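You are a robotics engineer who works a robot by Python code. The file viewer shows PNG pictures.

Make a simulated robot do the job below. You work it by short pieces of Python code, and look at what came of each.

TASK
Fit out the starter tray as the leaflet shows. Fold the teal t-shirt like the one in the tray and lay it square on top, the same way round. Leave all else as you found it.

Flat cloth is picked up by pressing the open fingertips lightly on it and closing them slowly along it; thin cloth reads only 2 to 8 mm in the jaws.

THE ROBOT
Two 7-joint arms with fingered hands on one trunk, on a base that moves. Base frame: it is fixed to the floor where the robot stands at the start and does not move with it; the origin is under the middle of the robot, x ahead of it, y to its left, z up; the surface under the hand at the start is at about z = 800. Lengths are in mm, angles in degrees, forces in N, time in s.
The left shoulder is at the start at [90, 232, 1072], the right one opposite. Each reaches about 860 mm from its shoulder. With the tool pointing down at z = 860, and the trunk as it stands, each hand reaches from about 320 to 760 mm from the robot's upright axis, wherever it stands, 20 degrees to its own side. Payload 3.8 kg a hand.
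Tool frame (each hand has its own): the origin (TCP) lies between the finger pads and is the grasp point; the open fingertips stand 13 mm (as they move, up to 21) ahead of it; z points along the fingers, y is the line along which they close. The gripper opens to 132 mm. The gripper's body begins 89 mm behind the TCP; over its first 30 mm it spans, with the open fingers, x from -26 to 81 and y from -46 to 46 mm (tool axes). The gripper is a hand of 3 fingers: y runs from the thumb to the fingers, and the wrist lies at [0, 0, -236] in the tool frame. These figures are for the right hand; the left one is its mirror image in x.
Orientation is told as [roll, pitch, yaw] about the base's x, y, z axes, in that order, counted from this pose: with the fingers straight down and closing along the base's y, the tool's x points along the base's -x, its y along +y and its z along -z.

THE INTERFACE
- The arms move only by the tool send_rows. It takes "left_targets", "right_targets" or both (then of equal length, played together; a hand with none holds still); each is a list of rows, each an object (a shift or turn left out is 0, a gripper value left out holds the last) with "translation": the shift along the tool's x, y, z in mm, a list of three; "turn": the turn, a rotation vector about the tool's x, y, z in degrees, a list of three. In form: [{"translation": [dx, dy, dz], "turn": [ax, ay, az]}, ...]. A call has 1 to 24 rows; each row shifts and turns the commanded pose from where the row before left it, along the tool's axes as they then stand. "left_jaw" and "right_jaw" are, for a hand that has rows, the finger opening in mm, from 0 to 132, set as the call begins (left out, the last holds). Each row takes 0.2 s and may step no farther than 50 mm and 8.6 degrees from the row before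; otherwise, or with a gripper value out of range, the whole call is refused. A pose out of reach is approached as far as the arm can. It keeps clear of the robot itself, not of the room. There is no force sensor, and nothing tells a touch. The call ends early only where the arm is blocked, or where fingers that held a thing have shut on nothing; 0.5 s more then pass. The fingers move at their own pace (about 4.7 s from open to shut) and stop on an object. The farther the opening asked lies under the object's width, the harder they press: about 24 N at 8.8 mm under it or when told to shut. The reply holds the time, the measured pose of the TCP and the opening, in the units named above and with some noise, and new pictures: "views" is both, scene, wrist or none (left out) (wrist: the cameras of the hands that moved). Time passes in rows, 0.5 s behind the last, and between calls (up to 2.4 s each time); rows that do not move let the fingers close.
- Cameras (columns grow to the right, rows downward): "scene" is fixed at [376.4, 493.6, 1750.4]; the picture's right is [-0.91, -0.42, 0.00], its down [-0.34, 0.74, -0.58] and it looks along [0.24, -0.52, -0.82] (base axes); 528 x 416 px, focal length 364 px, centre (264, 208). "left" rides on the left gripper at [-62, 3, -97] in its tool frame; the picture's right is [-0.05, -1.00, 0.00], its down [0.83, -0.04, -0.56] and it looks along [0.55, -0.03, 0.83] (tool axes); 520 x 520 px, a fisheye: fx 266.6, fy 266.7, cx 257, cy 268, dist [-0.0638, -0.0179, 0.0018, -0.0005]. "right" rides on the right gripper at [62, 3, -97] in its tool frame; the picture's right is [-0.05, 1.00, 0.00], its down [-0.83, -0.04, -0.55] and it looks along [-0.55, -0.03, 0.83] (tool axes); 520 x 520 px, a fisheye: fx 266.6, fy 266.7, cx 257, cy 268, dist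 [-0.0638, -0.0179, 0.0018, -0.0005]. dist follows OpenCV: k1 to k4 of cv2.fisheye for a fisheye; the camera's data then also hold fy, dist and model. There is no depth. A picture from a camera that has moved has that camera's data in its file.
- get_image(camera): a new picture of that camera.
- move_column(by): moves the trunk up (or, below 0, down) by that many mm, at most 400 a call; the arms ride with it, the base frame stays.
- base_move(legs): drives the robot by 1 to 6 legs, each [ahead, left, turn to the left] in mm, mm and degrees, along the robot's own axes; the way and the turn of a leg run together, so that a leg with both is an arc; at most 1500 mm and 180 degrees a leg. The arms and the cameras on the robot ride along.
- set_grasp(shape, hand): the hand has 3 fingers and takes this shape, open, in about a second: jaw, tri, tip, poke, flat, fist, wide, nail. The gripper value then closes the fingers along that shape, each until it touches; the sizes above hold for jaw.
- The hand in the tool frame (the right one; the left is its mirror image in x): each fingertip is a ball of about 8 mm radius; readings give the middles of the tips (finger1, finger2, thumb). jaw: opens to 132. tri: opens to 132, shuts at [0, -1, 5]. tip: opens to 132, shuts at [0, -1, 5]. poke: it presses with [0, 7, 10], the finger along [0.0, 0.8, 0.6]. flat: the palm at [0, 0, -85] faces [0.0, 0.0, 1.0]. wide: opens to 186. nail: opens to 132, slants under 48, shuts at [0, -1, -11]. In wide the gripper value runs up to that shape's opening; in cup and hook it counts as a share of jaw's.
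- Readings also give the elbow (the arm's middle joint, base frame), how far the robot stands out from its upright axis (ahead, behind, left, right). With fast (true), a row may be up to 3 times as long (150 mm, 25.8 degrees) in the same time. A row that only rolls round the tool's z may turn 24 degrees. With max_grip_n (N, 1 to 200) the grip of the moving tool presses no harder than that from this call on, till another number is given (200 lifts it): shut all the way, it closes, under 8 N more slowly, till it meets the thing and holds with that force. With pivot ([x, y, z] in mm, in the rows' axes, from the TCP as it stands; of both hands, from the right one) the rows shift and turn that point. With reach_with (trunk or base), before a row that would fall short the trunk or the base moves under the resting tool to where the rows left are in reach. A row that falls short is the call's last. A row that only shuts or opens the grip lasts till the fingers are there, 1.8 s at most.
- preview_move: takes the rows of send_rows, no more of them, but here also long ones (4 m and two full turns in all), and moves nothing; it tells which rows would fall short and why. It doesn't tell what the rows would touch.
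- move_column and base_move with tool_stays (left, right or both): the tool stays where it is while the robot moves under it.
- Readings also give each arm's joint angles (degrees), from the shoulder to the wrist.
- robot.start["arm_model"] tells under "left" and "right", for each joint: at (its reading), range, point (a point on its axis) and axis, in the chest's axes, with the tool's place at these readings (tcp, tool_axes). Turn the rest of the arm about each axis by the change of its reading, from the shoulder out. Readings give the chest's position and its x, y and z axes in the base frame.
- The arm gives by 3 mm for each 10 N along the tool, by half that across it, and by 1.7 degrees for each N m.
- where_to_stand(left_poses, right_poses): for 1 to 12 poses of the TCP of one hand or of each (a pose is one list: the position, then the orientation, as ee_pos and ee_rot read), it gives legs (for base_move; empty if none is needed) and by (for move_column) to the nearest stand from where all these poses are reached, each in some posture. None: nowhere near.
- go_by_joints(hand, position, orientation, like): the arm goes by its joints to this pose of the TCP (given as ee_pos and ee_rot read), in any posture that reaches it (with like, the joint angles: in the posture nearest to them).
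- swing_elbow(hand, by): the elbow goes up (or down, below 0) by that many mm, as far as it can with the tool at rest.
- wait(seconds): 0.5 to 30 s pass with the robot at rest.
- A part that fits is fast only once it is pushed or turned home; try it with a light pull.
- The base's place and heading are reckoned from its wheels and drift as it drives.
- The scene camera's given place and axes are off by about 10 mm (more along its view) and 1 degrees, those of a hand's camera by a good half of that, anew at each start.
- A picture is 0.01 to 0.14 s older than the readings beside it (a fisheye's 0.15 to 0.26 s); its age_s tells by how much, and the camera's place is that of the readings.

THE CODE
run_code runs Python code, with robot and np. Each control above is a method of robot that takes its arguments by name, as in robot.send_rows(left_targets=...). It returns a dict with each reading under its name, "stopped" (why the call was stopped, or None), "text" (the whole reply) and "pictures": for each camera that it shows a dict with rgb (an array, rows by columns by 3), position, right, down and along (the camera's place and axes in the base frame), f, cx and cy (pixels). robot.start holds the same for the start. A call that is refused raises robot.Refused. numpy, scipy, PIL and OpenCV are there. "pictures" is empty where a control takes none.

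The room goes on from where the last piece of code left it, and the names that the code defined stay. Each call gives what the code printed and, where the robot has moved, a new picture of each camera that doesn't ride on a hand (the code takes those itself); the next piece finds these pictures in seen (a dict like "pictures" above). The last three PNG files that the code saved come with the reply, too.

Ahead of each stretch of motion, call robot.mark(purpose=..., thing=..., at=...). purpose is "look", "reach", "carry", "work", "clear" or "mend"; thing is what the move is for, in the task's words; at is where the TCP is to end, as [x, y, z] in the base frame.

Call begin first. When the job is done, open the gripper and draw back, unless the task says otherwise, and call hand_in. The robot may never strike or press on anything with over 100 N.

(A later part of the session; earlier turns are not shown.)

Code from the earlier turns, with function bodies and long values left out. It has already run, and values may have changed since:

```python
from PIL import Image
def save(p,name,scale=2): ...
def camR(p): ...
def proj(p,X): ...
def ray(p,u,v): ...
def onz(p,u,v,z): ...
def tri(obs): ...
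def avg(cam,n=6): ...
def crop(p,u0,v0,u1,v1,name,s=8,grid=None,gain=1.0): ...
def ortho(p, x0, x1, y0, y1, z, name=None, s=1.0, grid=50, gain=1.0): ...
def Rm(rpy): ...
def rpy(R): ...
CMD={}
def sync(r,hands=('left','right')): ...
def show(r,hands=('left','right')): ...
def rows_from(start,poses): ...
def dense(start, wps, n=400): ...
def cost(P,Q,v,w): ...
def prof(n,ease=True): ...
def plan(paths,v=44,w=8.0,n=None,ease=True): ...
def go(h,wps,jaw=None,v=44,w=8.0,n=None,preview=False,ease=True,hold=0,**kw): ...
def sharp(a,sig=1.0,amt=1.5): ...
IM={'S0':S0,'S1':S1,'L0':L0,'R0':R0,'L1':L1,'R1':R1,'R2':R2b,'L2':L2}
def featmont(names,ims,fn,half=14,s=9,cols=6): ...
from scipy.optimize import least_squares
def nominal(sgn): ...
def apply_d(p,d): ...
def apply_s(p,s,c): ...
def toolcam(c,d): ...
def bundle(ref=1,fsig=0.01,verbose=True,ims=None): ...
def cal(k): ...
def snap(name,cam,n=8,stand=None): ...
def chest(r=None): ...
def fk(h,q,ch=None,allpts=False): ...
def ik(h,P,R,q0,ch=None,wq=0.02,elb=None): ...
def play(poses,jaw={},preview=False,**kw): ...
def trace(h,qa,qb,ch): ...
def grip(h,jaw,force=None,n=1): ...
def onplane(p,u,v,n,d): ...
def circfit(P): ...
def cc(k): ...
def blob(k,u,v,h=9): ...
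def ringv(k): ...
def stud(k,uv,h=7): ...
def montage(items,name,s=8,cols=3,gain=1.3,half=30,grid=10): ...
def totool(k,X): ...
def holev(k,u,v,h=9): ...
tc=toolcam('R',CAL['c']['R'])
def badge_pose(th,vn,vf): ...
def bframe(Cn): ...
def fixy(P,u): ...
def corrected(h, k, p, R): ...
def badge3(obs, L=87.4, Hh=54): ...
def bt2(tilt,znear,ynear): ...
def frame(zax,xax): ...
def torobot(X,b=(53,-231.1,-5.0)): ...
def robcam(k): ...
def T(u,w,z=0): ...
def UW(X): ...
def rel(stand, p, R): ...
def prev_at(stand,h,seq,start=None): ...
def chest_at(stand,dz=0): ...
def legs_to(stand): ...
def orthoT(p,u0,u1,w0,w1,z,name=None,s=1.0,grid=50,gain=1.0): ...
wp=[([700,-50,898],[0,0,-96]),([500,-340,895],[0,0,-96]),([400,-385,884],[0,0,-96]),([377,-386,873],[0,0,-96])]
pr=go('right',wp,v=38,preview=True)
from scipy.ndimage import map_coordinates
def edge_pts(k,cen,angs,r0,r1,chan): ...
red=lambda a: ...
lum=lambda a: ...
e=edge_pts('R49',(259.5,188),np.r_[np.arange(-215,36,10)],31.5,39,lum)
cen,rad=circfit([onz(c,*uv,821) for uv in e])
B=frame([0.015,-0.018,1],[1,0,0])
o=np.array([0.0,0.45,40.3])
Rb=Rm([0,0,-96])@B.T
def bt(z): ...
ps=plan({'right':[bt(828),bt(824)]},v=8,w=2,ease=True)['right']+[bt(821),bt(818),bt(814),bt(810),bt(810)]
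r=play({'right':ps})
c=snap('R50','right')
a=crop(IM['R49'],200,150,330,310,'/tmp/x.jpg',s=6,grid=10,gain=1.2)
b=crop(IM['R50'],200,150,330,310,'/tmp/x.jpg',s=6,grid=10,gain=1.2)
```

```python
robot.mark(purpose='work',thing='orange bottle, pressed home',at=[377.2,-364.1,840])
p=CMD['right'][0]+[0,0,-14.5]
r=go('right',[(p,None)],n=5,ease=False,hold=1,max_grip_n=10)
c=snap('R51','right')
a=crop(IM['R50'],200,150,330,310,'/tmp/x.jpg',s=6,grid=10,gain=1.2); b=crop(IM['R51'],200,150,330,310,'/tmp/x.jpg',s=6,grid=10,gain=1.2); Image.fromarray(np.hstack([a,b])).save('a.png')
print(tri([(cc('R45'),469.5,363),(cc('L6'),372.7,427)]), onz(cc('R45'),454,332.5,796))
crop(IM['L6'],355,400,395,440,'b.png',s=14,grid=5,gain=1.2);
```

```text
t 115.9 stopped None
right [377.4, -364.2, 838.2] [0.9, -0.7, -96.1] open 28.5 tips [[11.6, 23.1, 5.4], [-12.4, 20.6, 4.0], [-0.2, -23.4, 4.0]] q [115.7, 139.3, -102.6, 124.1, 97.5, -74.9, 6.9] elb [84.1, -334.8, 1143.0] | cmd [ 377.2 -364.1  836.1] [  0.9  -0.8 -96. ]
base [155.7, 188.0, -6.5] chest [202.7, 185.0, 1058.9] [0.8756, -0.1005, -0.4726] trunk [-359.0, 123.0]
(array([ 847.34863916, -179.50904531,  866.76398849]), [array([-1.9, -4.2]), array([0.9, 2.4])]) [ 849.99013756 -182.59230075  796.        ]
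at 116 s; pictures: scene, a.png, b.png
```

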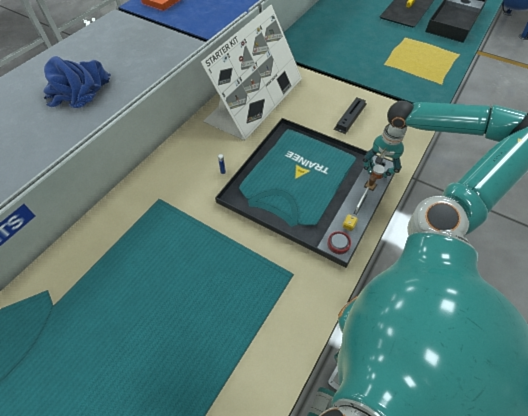

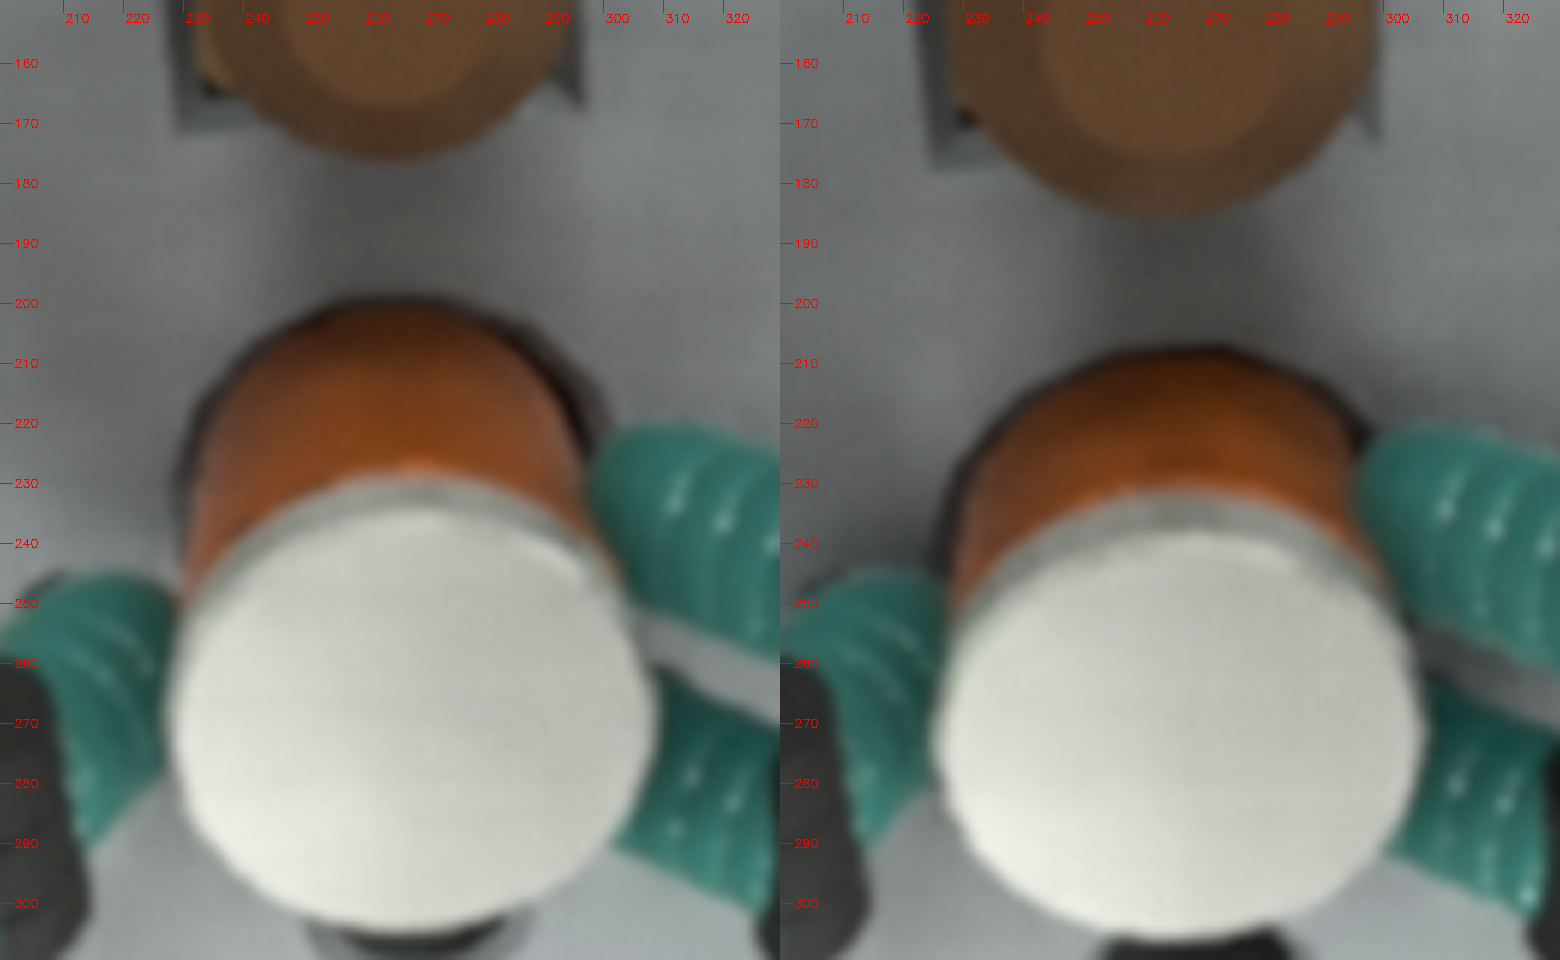

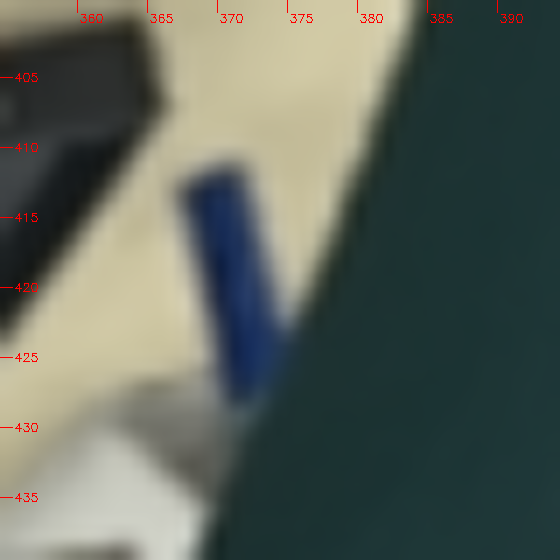

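```python
robot.mark(purpose='clear',thing='orange bottle',at=[377,-364,880])
r=go('right',[(CMD['right'][0]+[0,0,3.5],None)],n=1,jaw=47,max_grip_n=200,hold=3)
for pit in (-6,-8,-10):
    wp=[([379,-366,872],[0,0,-96]),([450,-360,915],[0,-1,-85]),([780,-215,925],[0,pit,-22]),([843,-180,900],[0,pit,-12]),([850,-181,846],[0,pit,-12])]
    go('right',wp,preview=True); print(ik('right',np.array([850,-181,846]),Rm([0,pit,-12]),np.array([125.,45,-95,35,105,-80,-65]),elb=1120))
```

```text
t 117.1 stopped None
right [377.3, -364.4, 839.3] [0.9, -0.6, -96.1] open 46.2 tips [[12.3, 31.5, 4.7], [-11.4, 31.3, 4.5], [-0.2, -33.1, 5.3]] q [115.6, 139.4, -102.3, 124.1, 97.7, -75.2, 6.9] elb [84.0, -334.9, 1143.8] | cmd [ 377.2 -364.1  839.6] [  0.9  -0.8 -96. ]
base [155.7, 188.0, -6.5] chest [202.8, 184.7, 1058.8] [0.8755, -0.1004, -0.4727] trunk [-359.0, 123.0]
16 rows: every row is in reach
(array([ 123.6987676 ,   42.45458503, -118.81671495,   28.43458529,  129.85010736,  -75.51147123,  -78.19367478]), 0.10398619596255627)
16 rows: every row is in reach
(array([ 123.67005152,   46.65763375, -112.40295915,   36.44207254,  121.66105478,  -72.64014939,  -73.35542582]), 0.026408415125699095)
16 rows: every row is in reach
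(array([ 123.11498174,   49.87972432, -107.80046424,   42.54502949,  115.47680978,  -70.55468138,  -69.36894273]), 0.007831032873855974)
at 117 s; pictures: scene
```

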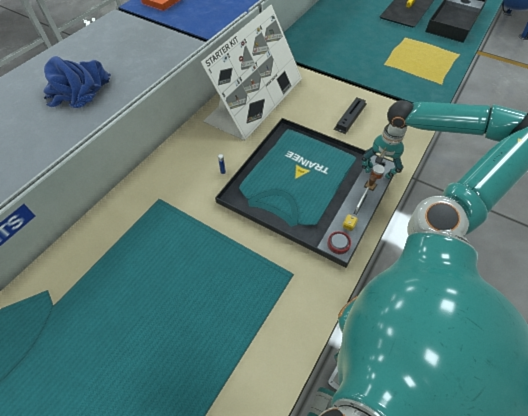

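```python
robot.mark(purpose='reach',thing='blue stick',at=[850,-181,846])
wp=[([379,-366,872],[0,0,-96]),([450,-360,915],[0,-1,-85]),([780,-215,925],[0,-7,-22]),([846,-180,903],[0,-7,-12])]
r=go('right',wp,hold=1,jaw=44)
c=snap('R52','right'); save(c,'a.png')
crop(IM['R52'],215,170,315,290,'b.png',s=8,grid=5,gain=1.2);
```

```text
t 120.3 stopped None
right [845.8, -179.4, 902.6] [-0.1, -6.7, -11.9] open 43.8 tips [[12.2, 30.1, 5.0], [-12.4, 30.2, 4.8], [0.0, -30.6, 4.0]] q [120.7, 47.0, -83.0, 32.2, 97.1, -87.9, -72.9] elb [520.9, -171.0, 1110.9] | cmd [ 846. -180.  903.] [  0.  -7. -12.]
base [155.7, 188.0, -6.5] chest [202.9, 184.7, 1057.7] [0.8745, -0.1003, -0.4745] trunk [-359.0, 123.0]
at 120 s; pictures: scene, a.png, b.png
```

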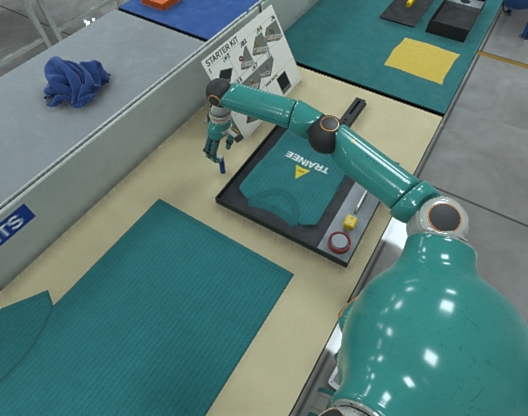

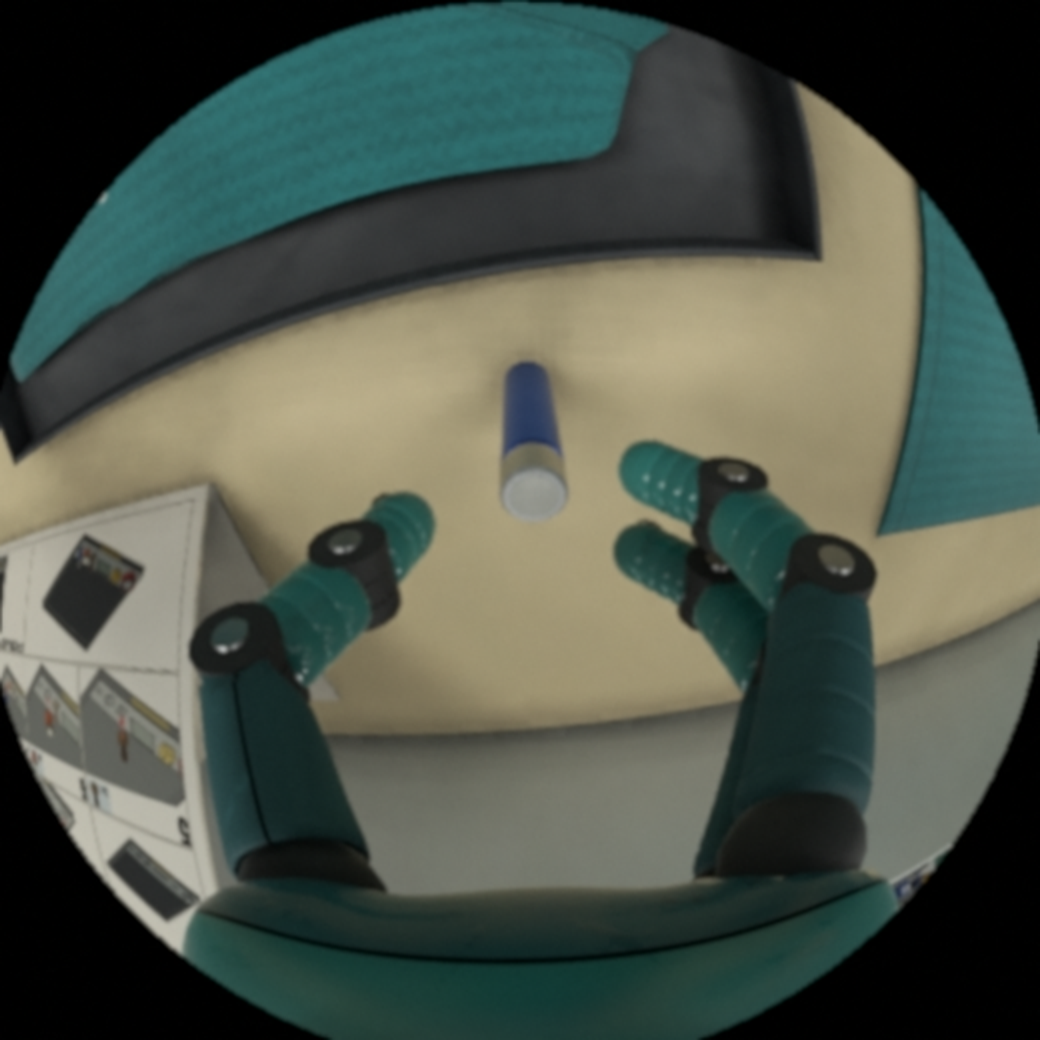

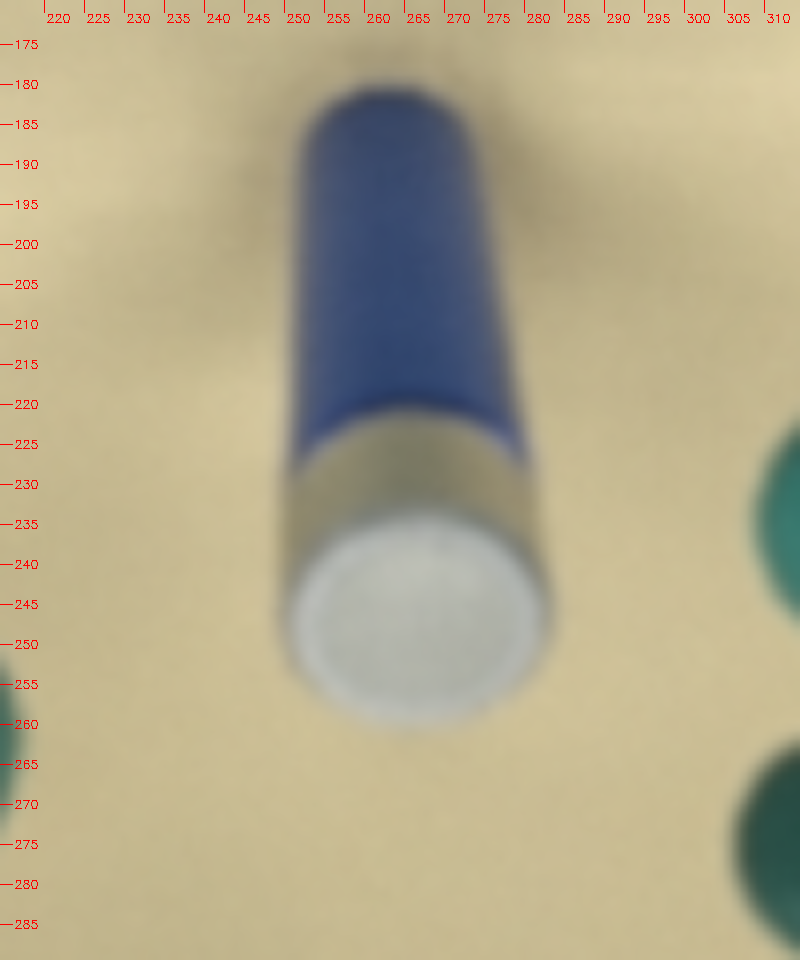

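```python
c=cc('R52')
for zt in (873,876,879,882):
    cen,rad=circfit([onz(c,*uv,zt) for uv in [(249.3,247),(283.5,246.5),(266.5,232.8),(266.3,260.7)]]); print(zt,cen.round(1),round(rad,2))
for zb in (794,797,800):
    f=onz(c,263,180.3,zb); l=onz(c,251.8,190.5,zb); rr=onz(c,274.2,190,zb); print(zb,f.round(1),((l+rr)/2).round(1),np.linalg.norm(l-rr).round(1))
print(tri([(c,266.4,247),(cc('R45'),469.5,363)]))
```

```text
873 [ 857.4 -180.1] 10.12
876 [ 855.2 -179.7] 9.88
879 [ 853.1 -179.2] 9.64
882 [ 851.  -178.8] 9.4
794 [ 846.3 -177.7  794. ] [ 855.2 -180.   794. ] 18.8
797 [ 845.2 -177.5  797. ] [ 853.9 -179.7  797. ] 18.5
800 [ 844.  -177.2  800. ] [ 852.6 -179.4  800. ] 18.2
(array([ 851.25392945, -180.52806588,  877.48874939]), [array([-3. , -3.4]), array([ 1.1, -0.3])])
at 120 s; pictures: none, as the robot has not moved
```

```python
r=go('right',[([852,-182,880],None),([853.1,-182.6,847],None)],v=14)
r=grip('right',0,5)
c=snap('R53','right')
robot.mark(purpose='carry',thing='blue stick into the small round hole',at=[372,-415,850])
r=go('right',[([852,-182.6,882],None)],v=12,hold=1)
c=snap('R54','right')
a=crop(IM['R53'],200,170,330,370,'/tmp/x.jpg',s=5,grid=10,gain=1.2); b=crop(IM['R54'],200,170,330,370,'/tmp/x.jpg',s=5,grid=10,gain=1.2); Image.fromarray(np.hstack([a,b])).save('a.png')
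```

```text
t 121.9 stopped None
right [852.9, -182.7, 847.0] [-0.2, -6.8, -12.0] open 43.8 tips [[12.2, 30.1, 5.0], [-12.4, 30.2, 4.8], [0.0, -30.6, 4.0]] q [115.5, 44.4, -81.8, 29.2, 95.7, -83.1, -74.3] elb [525.9, -164.9, 1080.1] | cmd [ 853.1 -182.6  847. ] [  0.  -7. -12.]
base [155.7, 188.0, -6.5] chest [202.9, 184.7, 1057.7] [0.8745, -0.1002, -0.4746] trunk [-359.0, 123.0]
t 124.4 stopped None
right [852.9, -182.6, 847.0] [-0.2, -6.8, -12.0] open 10.2 tips [[11.6, 15.5, 4.6], [-11.9, 7.7, 4.9], [-0.1, -13.3, 3.5]] q [115.5, 44.4, -81.8, 29.3, 95.7, -83.1, -74.3] elb [525.9, -164.9, 1080.1] | cmd [ 853.1 -182.6  847. ] [  0.  -7. -12.]
base [155.7, 188.0, -6.5] chest [203.0, 184.8, 1057.6] [0.8745, -0.1002, -0.4746] trunk [-359.0, 123.0]
t 125.4 stopped None
right [851.5, -183.0, 882.1] [-0.2, -6.8, -12.0] open 10.2 tips [[11.6, 15.5, 4.6], [-11.9, 7.7, 4.9], [-0.1, -13.3, 3.5]] q [118.5, 44.7, -80.8, 28.0, 95.1, -86.6, -75.0] elb [525.9, -162.0, 1097.2] | cmd [ 852.  -182.6  882. ] [  0.  -7. -12.]
base [155.7, 188.0, -6.5] chest [202.9, 184.8, 1057.7] [0.8745, -0.1002, -0.4745] trunk [-359.0, 123.0]
at 125 s; pictures: scene, a.png
```

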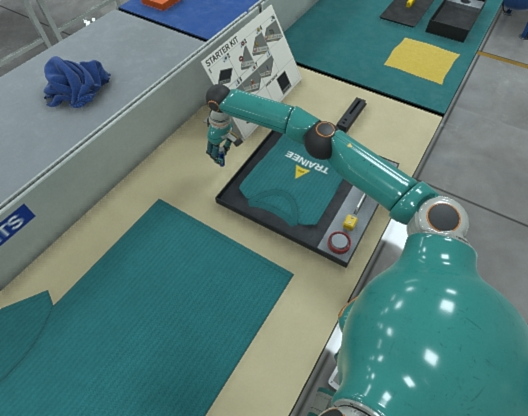

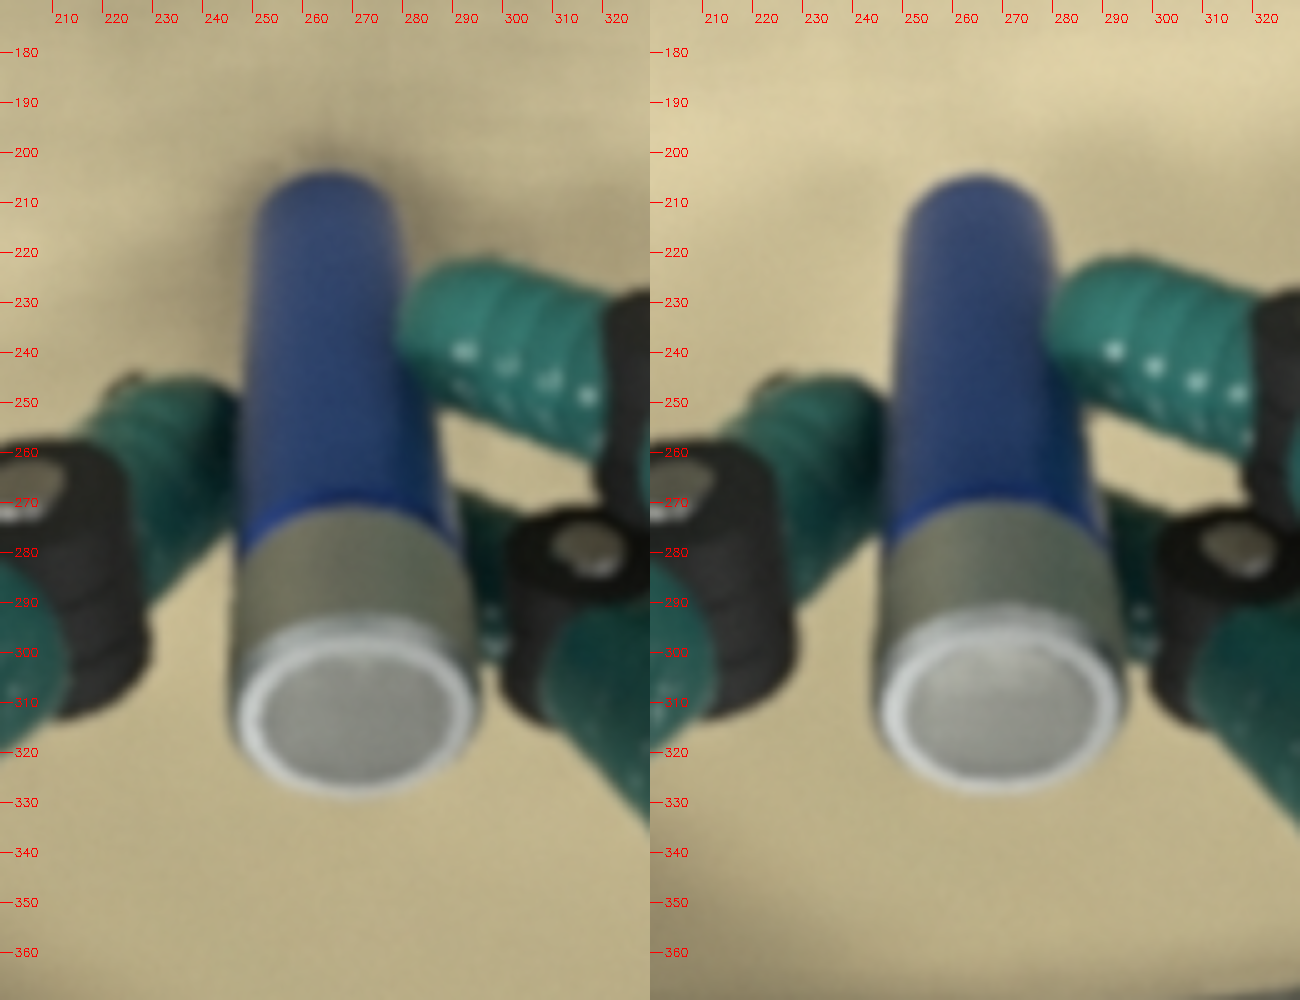

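```python
def stick_pose(k,foot_cen,top_cen):
    ef=edge_pts(k,foot_cen,np.arange(-175,-4,12),10,19,lambda a:a[...,0])
    et=edge_pts(k,top_cen,np.r_[np.arange(30,151,15)],13,27,lambda a:a[...,2])
    sl=[edge_pts(k,(268,v),[180],14,30,lambda a:a[...,0])[0] for v in (225,235,300)]
    sr=[edge_pts(k,(268,v),[0],8,32,lambda a:a[...,0])[0] for v in (218,305)]
    def res(x):
        f=x[:3]; a=np.array([x[3],x[4],1.]); a/=np.linalg.norm(a); t=f-80.5*a; out=[]
        for E,c0,R_ in ((ef,f,9.25),(et,t,9.6)):
            for uv in E: out.append(np.linalg.norm(onplane(tc,*uv,a,a@c0)-c0)-R_)
        for uv,R_ in zip(sl+sr,(9.25,9.25,9.75,9.25,9.75)):
            d=ray(tc,*uv); n=np.cross(d,a); n/=np.linalg.norm(n); out.append(abs(n@(f-tc['position']))-R_)
        out.append((f[2]-49.7)*1.0)
        return out
    s=least_squares(res,[8,2,49.7,0.12,0],loss='soft_l1',f_scale=0.3); a=np.array([s.x[3],s.x[4],1.]); return s.x[:3],a/np.linalg.norm(a),np.round(s.fun,1)
for k in ('R53','R54'): print(stick_pose(k,(264.5,217),(270,311)))
print('upright would be',IM['R53']['R'].T@[0,0,-1], totool('R53',[854.1,-179.5,797]))
f,a,_=stick_pose('R54',(264.5,217),(270,311))
B=frame(a,[1,0,0]); Rb=Rm([0,0,-96])@B.T; print(rpy(Rb))
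pt=np.array([371.5,-430,835])-Rb@f; print(pt)
wp=[([810,-205,912],Rm([0,0,-18])@B.T),([520,-400,915],Rm([0,0,-78])@B.T),(pt+[25,-3,12],Rm([0,0,-94])@B.T),(pt,Rb)]
pr=go('right',wp,v=34,w=6.5,preview=True)
```

```text
(array([ 3.07383935,  1.33048567, 49.55646458]), array([ 0.05554342, -0.00772113,  0.99842642]), array([-0.1,  0. ,  0. ,  0. , -0.1, -0. , -0.1, -0.1, -0. ,  0. ,  0.1,  0.1,  0.2, -0. , -0.1, -0.8, -0.2,  0.1,  0.3,  0.3,  0.3,  0. , -0.1, -0.7,  0.2,  0.4,  0.4,  0.1,  1.1, -0.1]))
(array([ 2.48983256,  1.36860785, 49.55794314]), array([0.03893251, 0.00356777, 0.99923547]), array([ 0.2,  0.1,  0. , -0. , -0.1, -0.1, -0.1,  0.1,  0. , -0. , -0. , -0. ,  0.1,  0. ,  0.2, -0.4, -0.1,  0.1,  0.1,  0.1,  0. ,  0. , -0.3,  0.8,  0.2,  0.4, -0. ,  0.3,  1.8, -0.1]))
upright would be [0.11840397 0.0034661  0.99295946] [ 5.39467055  3.45525516 49.6991825 ]
[ -0.2045735  -2.2312325 -96.       ]
[ 370.25651055 -430.43073129  884.62187306]
18 rows: every row is in reach
at 125 s; pictures: scene
```

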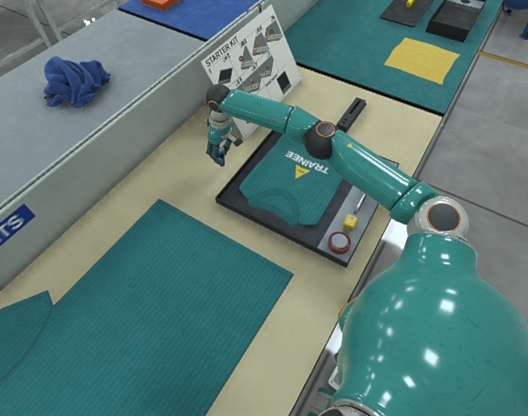

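```python
r=go('right',wp,v=34,w=6.5,hold=1)
c=snap('R55','right'); save(c,'a.png')
ortho(c,340,410,-450,-340,821,'b.png',s=11,grid=10,gain=1.3)
crop(IM['R55'],200,150,330,350,'c.png',s=6,grid=10,gain=1.3);
```

```text
t 129.5 stopped None
right [369.9, -430.4, 885.3] [-0.3, -2.3, -95.9] open 9.6 tips [[11.6, 15.5, 4.6], [-11.9, 7.7, 4.9], [-0.1, -13.3, 3.5]] q [112.5, 139.0, -94.3, 111.0, 102.3, -82.4, -5.3] elb [87.8, -333.9, 1153.1] | cmd [ 370.3 -430.4  884.6] [ -0.2  -2.2 -96. ]
base [155.7, 188.0, -6.5] chest [202.9, 184.8, 1058.2] [0.8749, -0.1003, -0.4738] trunk [-359.0, 123.0]
at 130 s; pictures: scene, a.png, b.png, c.png
```

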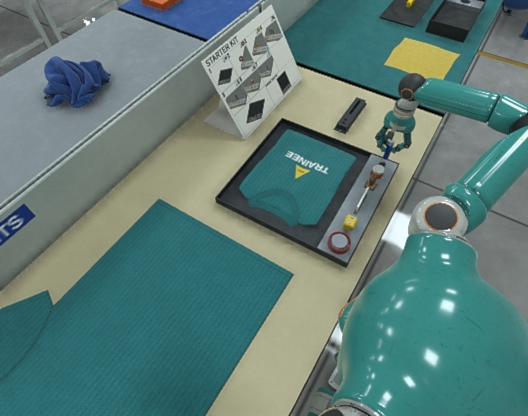

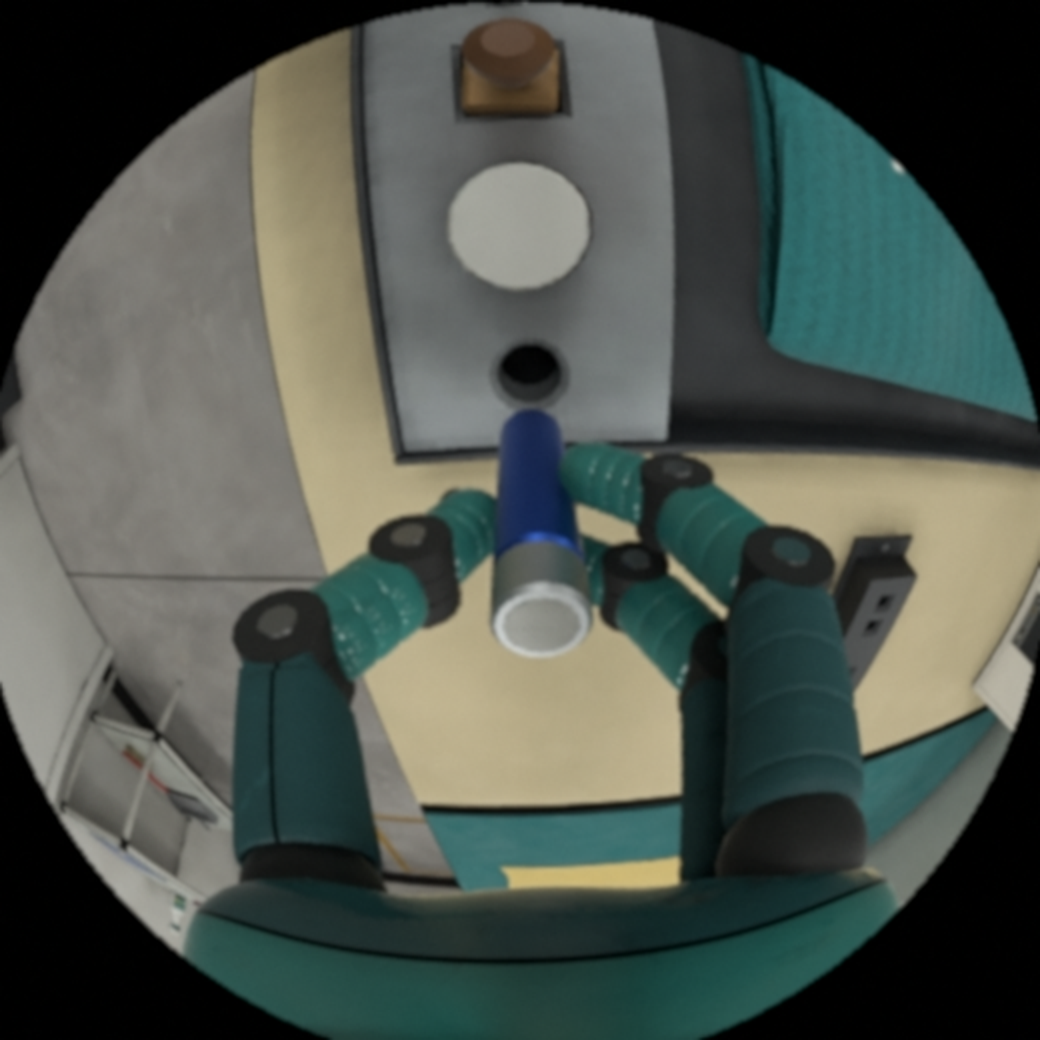

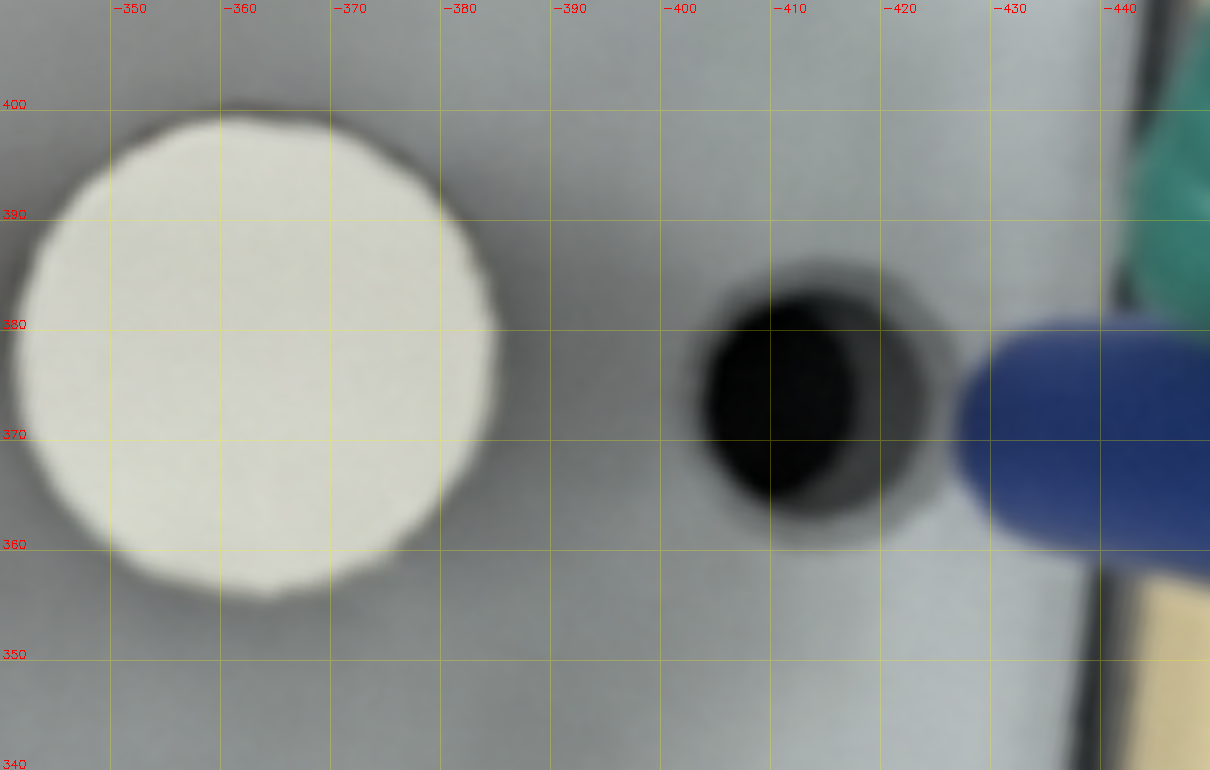

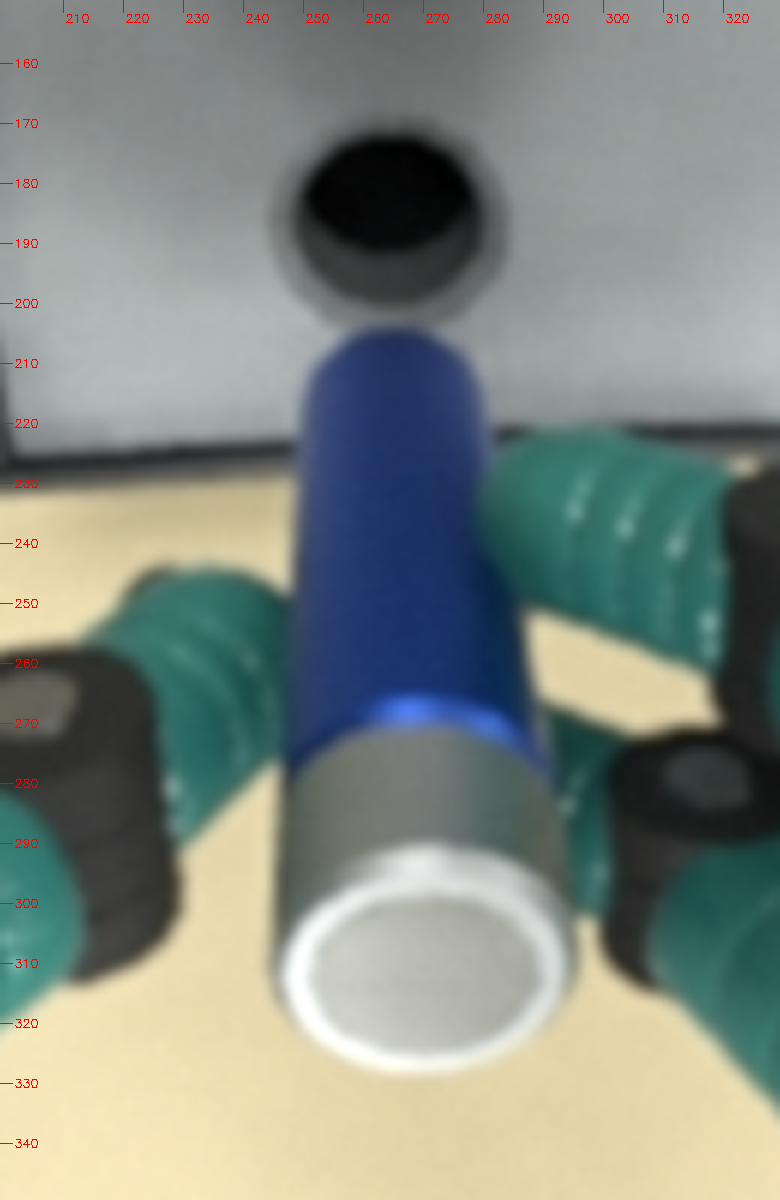

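```python
import inspect
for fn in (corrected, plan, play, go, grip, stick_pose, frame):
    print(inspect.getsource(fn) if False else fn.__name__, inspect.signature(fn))
print(CMD)
f_,a_=np.array([2.5,1.37,49.6]),np.array([0.039,0.004,1.0]); a_/=np.linalg.norm(a_)
B=frame(a_,[1,0,0]); Rb=Rm([0,0,-96])@B.T
print(B, rpy(Rb))
def bt(z): return corrected('right','R55',np.r_[373.2,-414.7,z]-Rb@f_,Rb)
for z in (828,810):
    p,R=bt(z); print(p,rpy(R))
save('R55') if False else None
from PIL import Image
Image.fromarray(IM['R55']['rgb']).resize((1040,1040)).save('r55.png')
```

```text
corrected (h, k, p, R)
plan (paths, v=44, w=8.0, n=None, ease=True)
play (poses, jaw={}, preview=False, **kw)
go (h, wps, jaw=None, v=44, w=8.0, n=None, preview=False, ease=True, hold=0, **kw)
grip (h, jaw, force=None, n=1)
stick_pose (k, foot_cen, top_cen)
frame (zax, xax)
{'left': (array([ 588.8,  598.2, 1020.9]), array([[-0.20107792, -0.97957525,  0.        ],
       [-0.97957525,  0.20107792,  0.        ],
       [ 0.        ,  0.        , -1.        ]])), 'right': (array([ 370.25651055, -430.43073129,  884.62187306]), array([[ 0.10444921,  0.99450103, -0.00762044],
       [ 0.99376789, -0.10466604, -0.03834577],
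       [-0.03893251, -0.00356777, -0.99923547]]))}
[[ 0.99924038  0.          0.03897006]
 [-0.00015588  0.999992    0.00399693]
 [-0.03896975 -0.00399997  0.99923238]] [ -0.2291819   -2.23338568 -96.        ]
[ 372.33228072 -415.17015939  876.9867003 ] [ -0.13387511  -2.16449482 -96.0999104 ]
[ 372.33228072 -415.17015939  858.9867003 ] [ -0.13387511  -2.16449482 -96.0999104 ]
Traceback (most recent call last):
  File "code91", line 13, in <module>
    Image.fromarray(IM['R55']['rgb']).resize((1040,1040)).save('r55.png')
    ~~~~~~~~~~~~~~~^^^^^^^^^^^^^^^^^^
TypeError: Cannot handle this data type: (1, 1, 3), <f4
at 130 s; pictures: none, as the robot has not moved
```

```python
rows=plan({'right':[bt(828),bt(824)]},v=8,w=2)['right']+[bt(821),bt(818),bt(814),bt(810),bt(810)]
robot.mark(purpose='carry',thing='blue stick',at=[float(x) for x in bt(800)[0]])
print(play({'right':rows},preview=True))
r=play({'right':rows}); show(r)
print(CMD['right'][0])
snap('R56','right')
Image.fromarray(np.clip(IM['R56']['rgb'],0,255).astype('uint8')).resize((1040,1040)).save('r56.png')
```

```text
8 rows: every row is in reach
{'stopped': None, 'text': 'every row is in reach\nright fingertips at the last pose, as now bent (base frame): [[390.0, -405.0, 854.0], [379.0, -428.0, 855.0], [359.0, -414.0, 855.0]]', 'every row is in reach': '', 'right fingertips at the last pose, as now bent (base frame)': [[390.0, -405.0, 854.0], [379.0, -428.0, 855.0], [359.0, -414.0, 855.0]], 'pictures': {}}
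t 131.2 stopped None
left [588.7, 598.6, 1020.7] [0.0, 0.0, 78.4] open 132.0 tips [[-11.4, 73.8, 4.7], [11.8, 73.9, 5.2], [0.2, -75.5, 3.9]] q [60.0, 129.9, -24.3, 105.5, -54.1, 91.0, 9.1] elb [302.0, 681.8, 1233.9] | cmd [ 588.8  598.2 1020.9] [ 0.   0.  78.4]
right [372.6, -415.1, 859.7] [-0.3, -2.3, -95.9] open 9.6 tips [[11.6, 15.5, 4.6], [-11.9, 7.7, 4.9], [-0.1, -13.3, 3.5]] q [112.4, 138.5, -98.0, 114.6, 100.4, -78.2, -2.0] elb [90.1, -335.1, 1151.1] | cmd [ 372.3 -415.2  859. ] [ -0.1  -2.2 -96.1]
base [155.7, 188.0, -6.5] chest [202.9, 184.7, 1057.8] [0.8746, -0.1002, -0.4744] trunk [-359.0, 123.0]
[ 372.33228072 -415.17015939  858.9867003 ]
at 131 s; pictures: scene, r56.png
```

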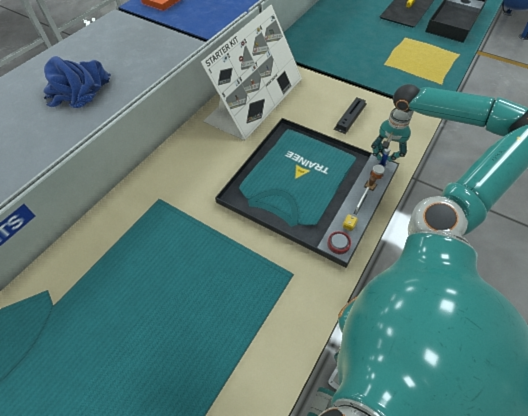

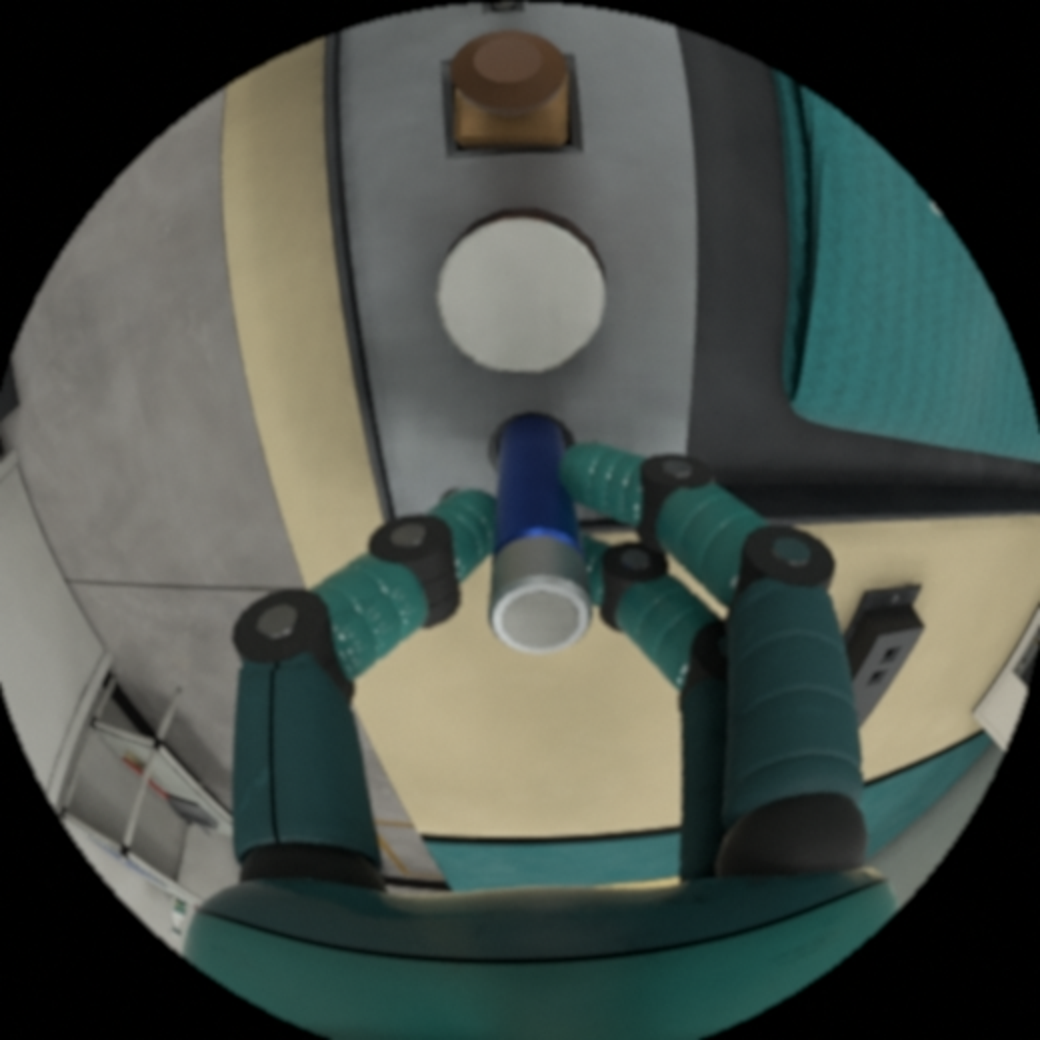

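```python
def u8(k): return np.clip(IM[k]['rgb'],0,255).astype('uint8')
a=np.hstack([u8('R55')[180:350,200:340],u8('R56')[180:350,200:340]])
Image.fromarray(a).resize((a.shape[1]*4,a.shape[0]*4),Image.BICUBIC).save('cmp.png')
```

```text
at 131 s; pictures: cmp.png
```

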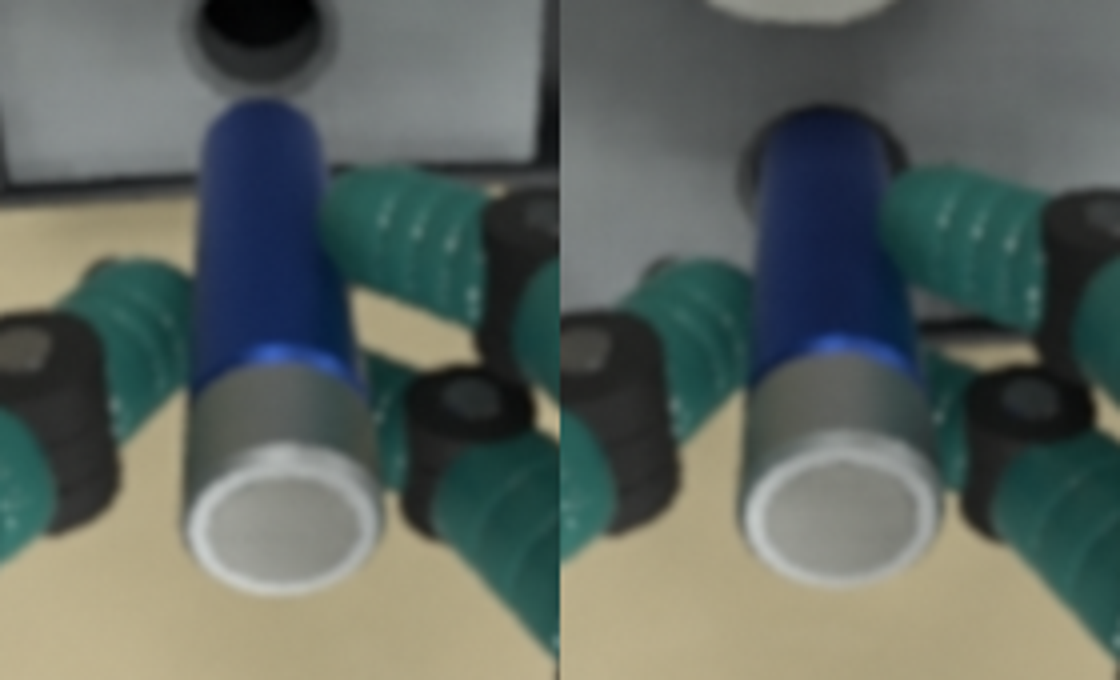

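```python
robot.mark(purpose='work',thing='blue stick',at=[float(x) for x in bt(797)[0]])
r=play({'right':[bt(805),bt(801),bt(798),bt(796.5),bt(796.5)]}); show(r)
snap('R57','right')
a=np.hstack([u8('R56')[180:350,200:340],u8('R57')[180:350,200:340]])
Image.fromarray(a).resize((a.shape[1]*4,a.shape[0]*4),Image.BICUBIC).save('cmp.png')
```

```text
{'stopped in row 5 (right hand)': 'the arm was blocked; the commanded pose is now the measured one'}
STOPPED stopped in row 5 (right hand): the arm was blocked; the commanded pose is now the measured one
t 132.8 stopped stopped in row 5 (right hand): the arm was blocked; the commanded pose is now the measured one
left [588.4, 599.1, 1020.9] [-0.1, 0.0, 78.4] open 132.0 tips [[-11.4, 73.8, 4.7], [11.8, 73.9, 5.2], [0.2, -75.5, 3.9]] q [60.1, 130.0, -24.2, 105.4, -54.0, 91.1, 9.1] elb [302.0, 681.8, 1233.9] | cmd [ 588.8  598.2 1020.9] [ 0.   0.  78.4]
right [375.9, -409.0, 837.3] [0.4, -3.3, -96.3] open 9.6 tips [[11.9, 11.8, 3.6], [-11.8, 12.4, 6.1], [-0.2, -15.4, 4.0]] q [111.6, 137.9, -101.0, 117.1, 97.6, -73.4, 1.3] elb [92.9, -336.1, 1150.9] | cmd [ 375.9 -409.   837.3] [  0.4  -3.3 -96.3]
base [155.7, 188.1, -6.5] chest [202.8, 185.4, 1056.9] [0.8741, -0.1001, -0.4752] trunk [-358.0, 123.0]
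at 133 s; pictures: scene, cmp.png
```

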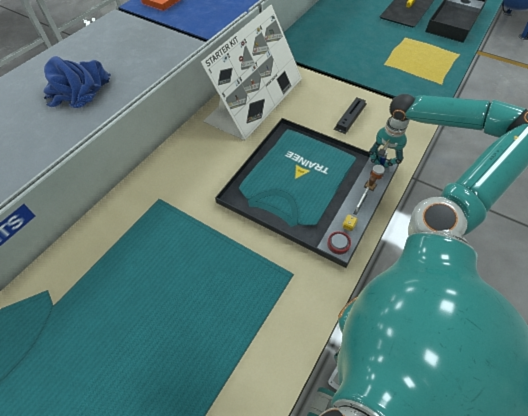

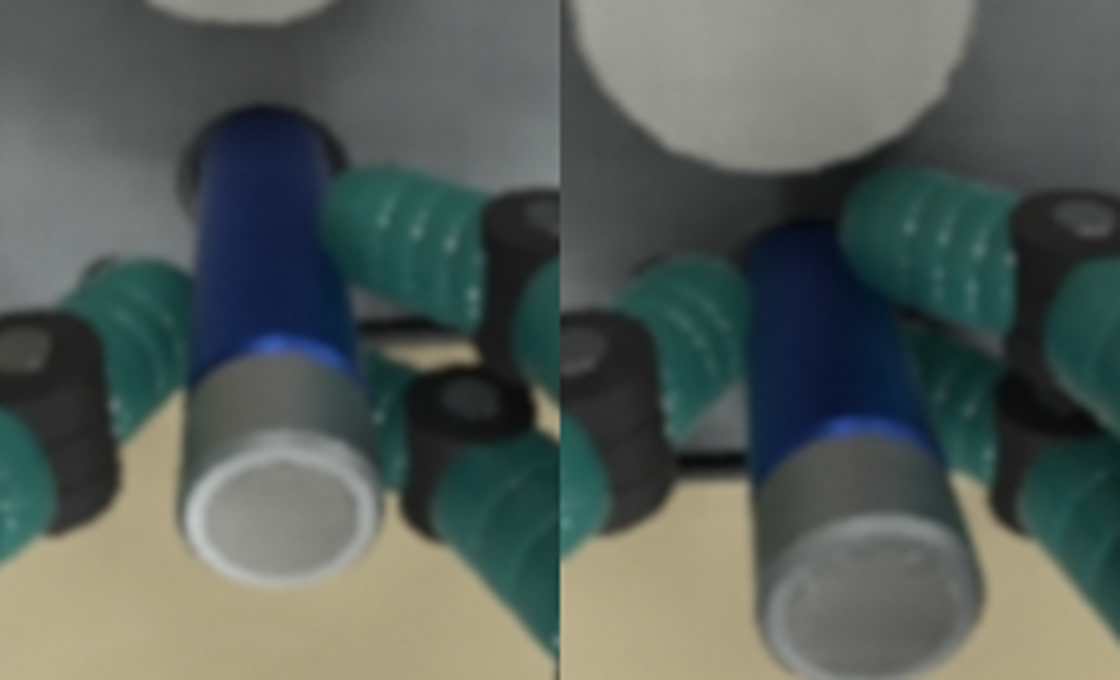

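```python
print(r['text'])
print([ (np.round(bt(z)[0],1), np.round(rpy(bt(z)[1]),1)) for z in (805,796.5)])
snap('R58','right')
Image.fromarray(u8('R58')).resize((1040,1040),Image.BICUBIC).save('r58.png')
snap('S58','scene')
Image.fromarray(u8('S58')[90:270,300:460]).resize((960,1080),Image.BICUBIC).save('s58.png')
```

```text
time_s: 132.8
left_ee_pos: [588.4, 599.1, 1020.9]
left_ee_rot: [-0.1, 0.0, 78.4]
left_opening: 132.0
left_shape: jaw
left_fingertips: [[-11.4, 73.8, 4.7], [11.8, 73.9, 5.2], [0.2, -75.5, 3.9]]
left_joint angles: [60.1, 130.0, -24.2, 105.4, -54.0, 91.1, 9.1]
left_elbow: [302.0, 681.8, 1233.9]
right_ee_pos: [375.9, -409.0, 837.3]
right_ee_rot: [0.4, -3.3, -96.3]
right_opening: 9.6
right_shape: jaw
right_fingertips: [[11.9, 11.8, 3.6], [-11.8, 12.4, 6.1], [-0.2, -15.4, 4.0]]
right_joint angles: [111.6, 137.9, -101.0, 117.1, 97.6, -73.4, 1.3]
right_elbow: [92.9, -336.1, 1150.9]
right joints allow a turn about the tool's z of: [170.0, -170.0]
trunk travel left (down, up): [-358.0, 123.0]
robot x, y, heading: [155.7, 188.1, -6.5]
stands out: [470.0, 280.0, 580.0, 610.0]
chest position: [202.8, 185.4, 1056.9]
chest axes: [[0.8741, -0.1001, -0.4752], [0.1137, 0.9935, -0.0001], [0.4722, -0.0539, 0.8799]]
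stopped in row 5 (right hand): the arm was blocked; the commanded pose is now the measured one
[(array([ 378. , -393.7,  806.7]), array([  0.5,  -3.2, -96.4])), (array([ 378. , -393.7,  798.2]), array([  0.5,  -3.2, -96.4]))]
at 133 s; pictures: r58.png, s58.png
```

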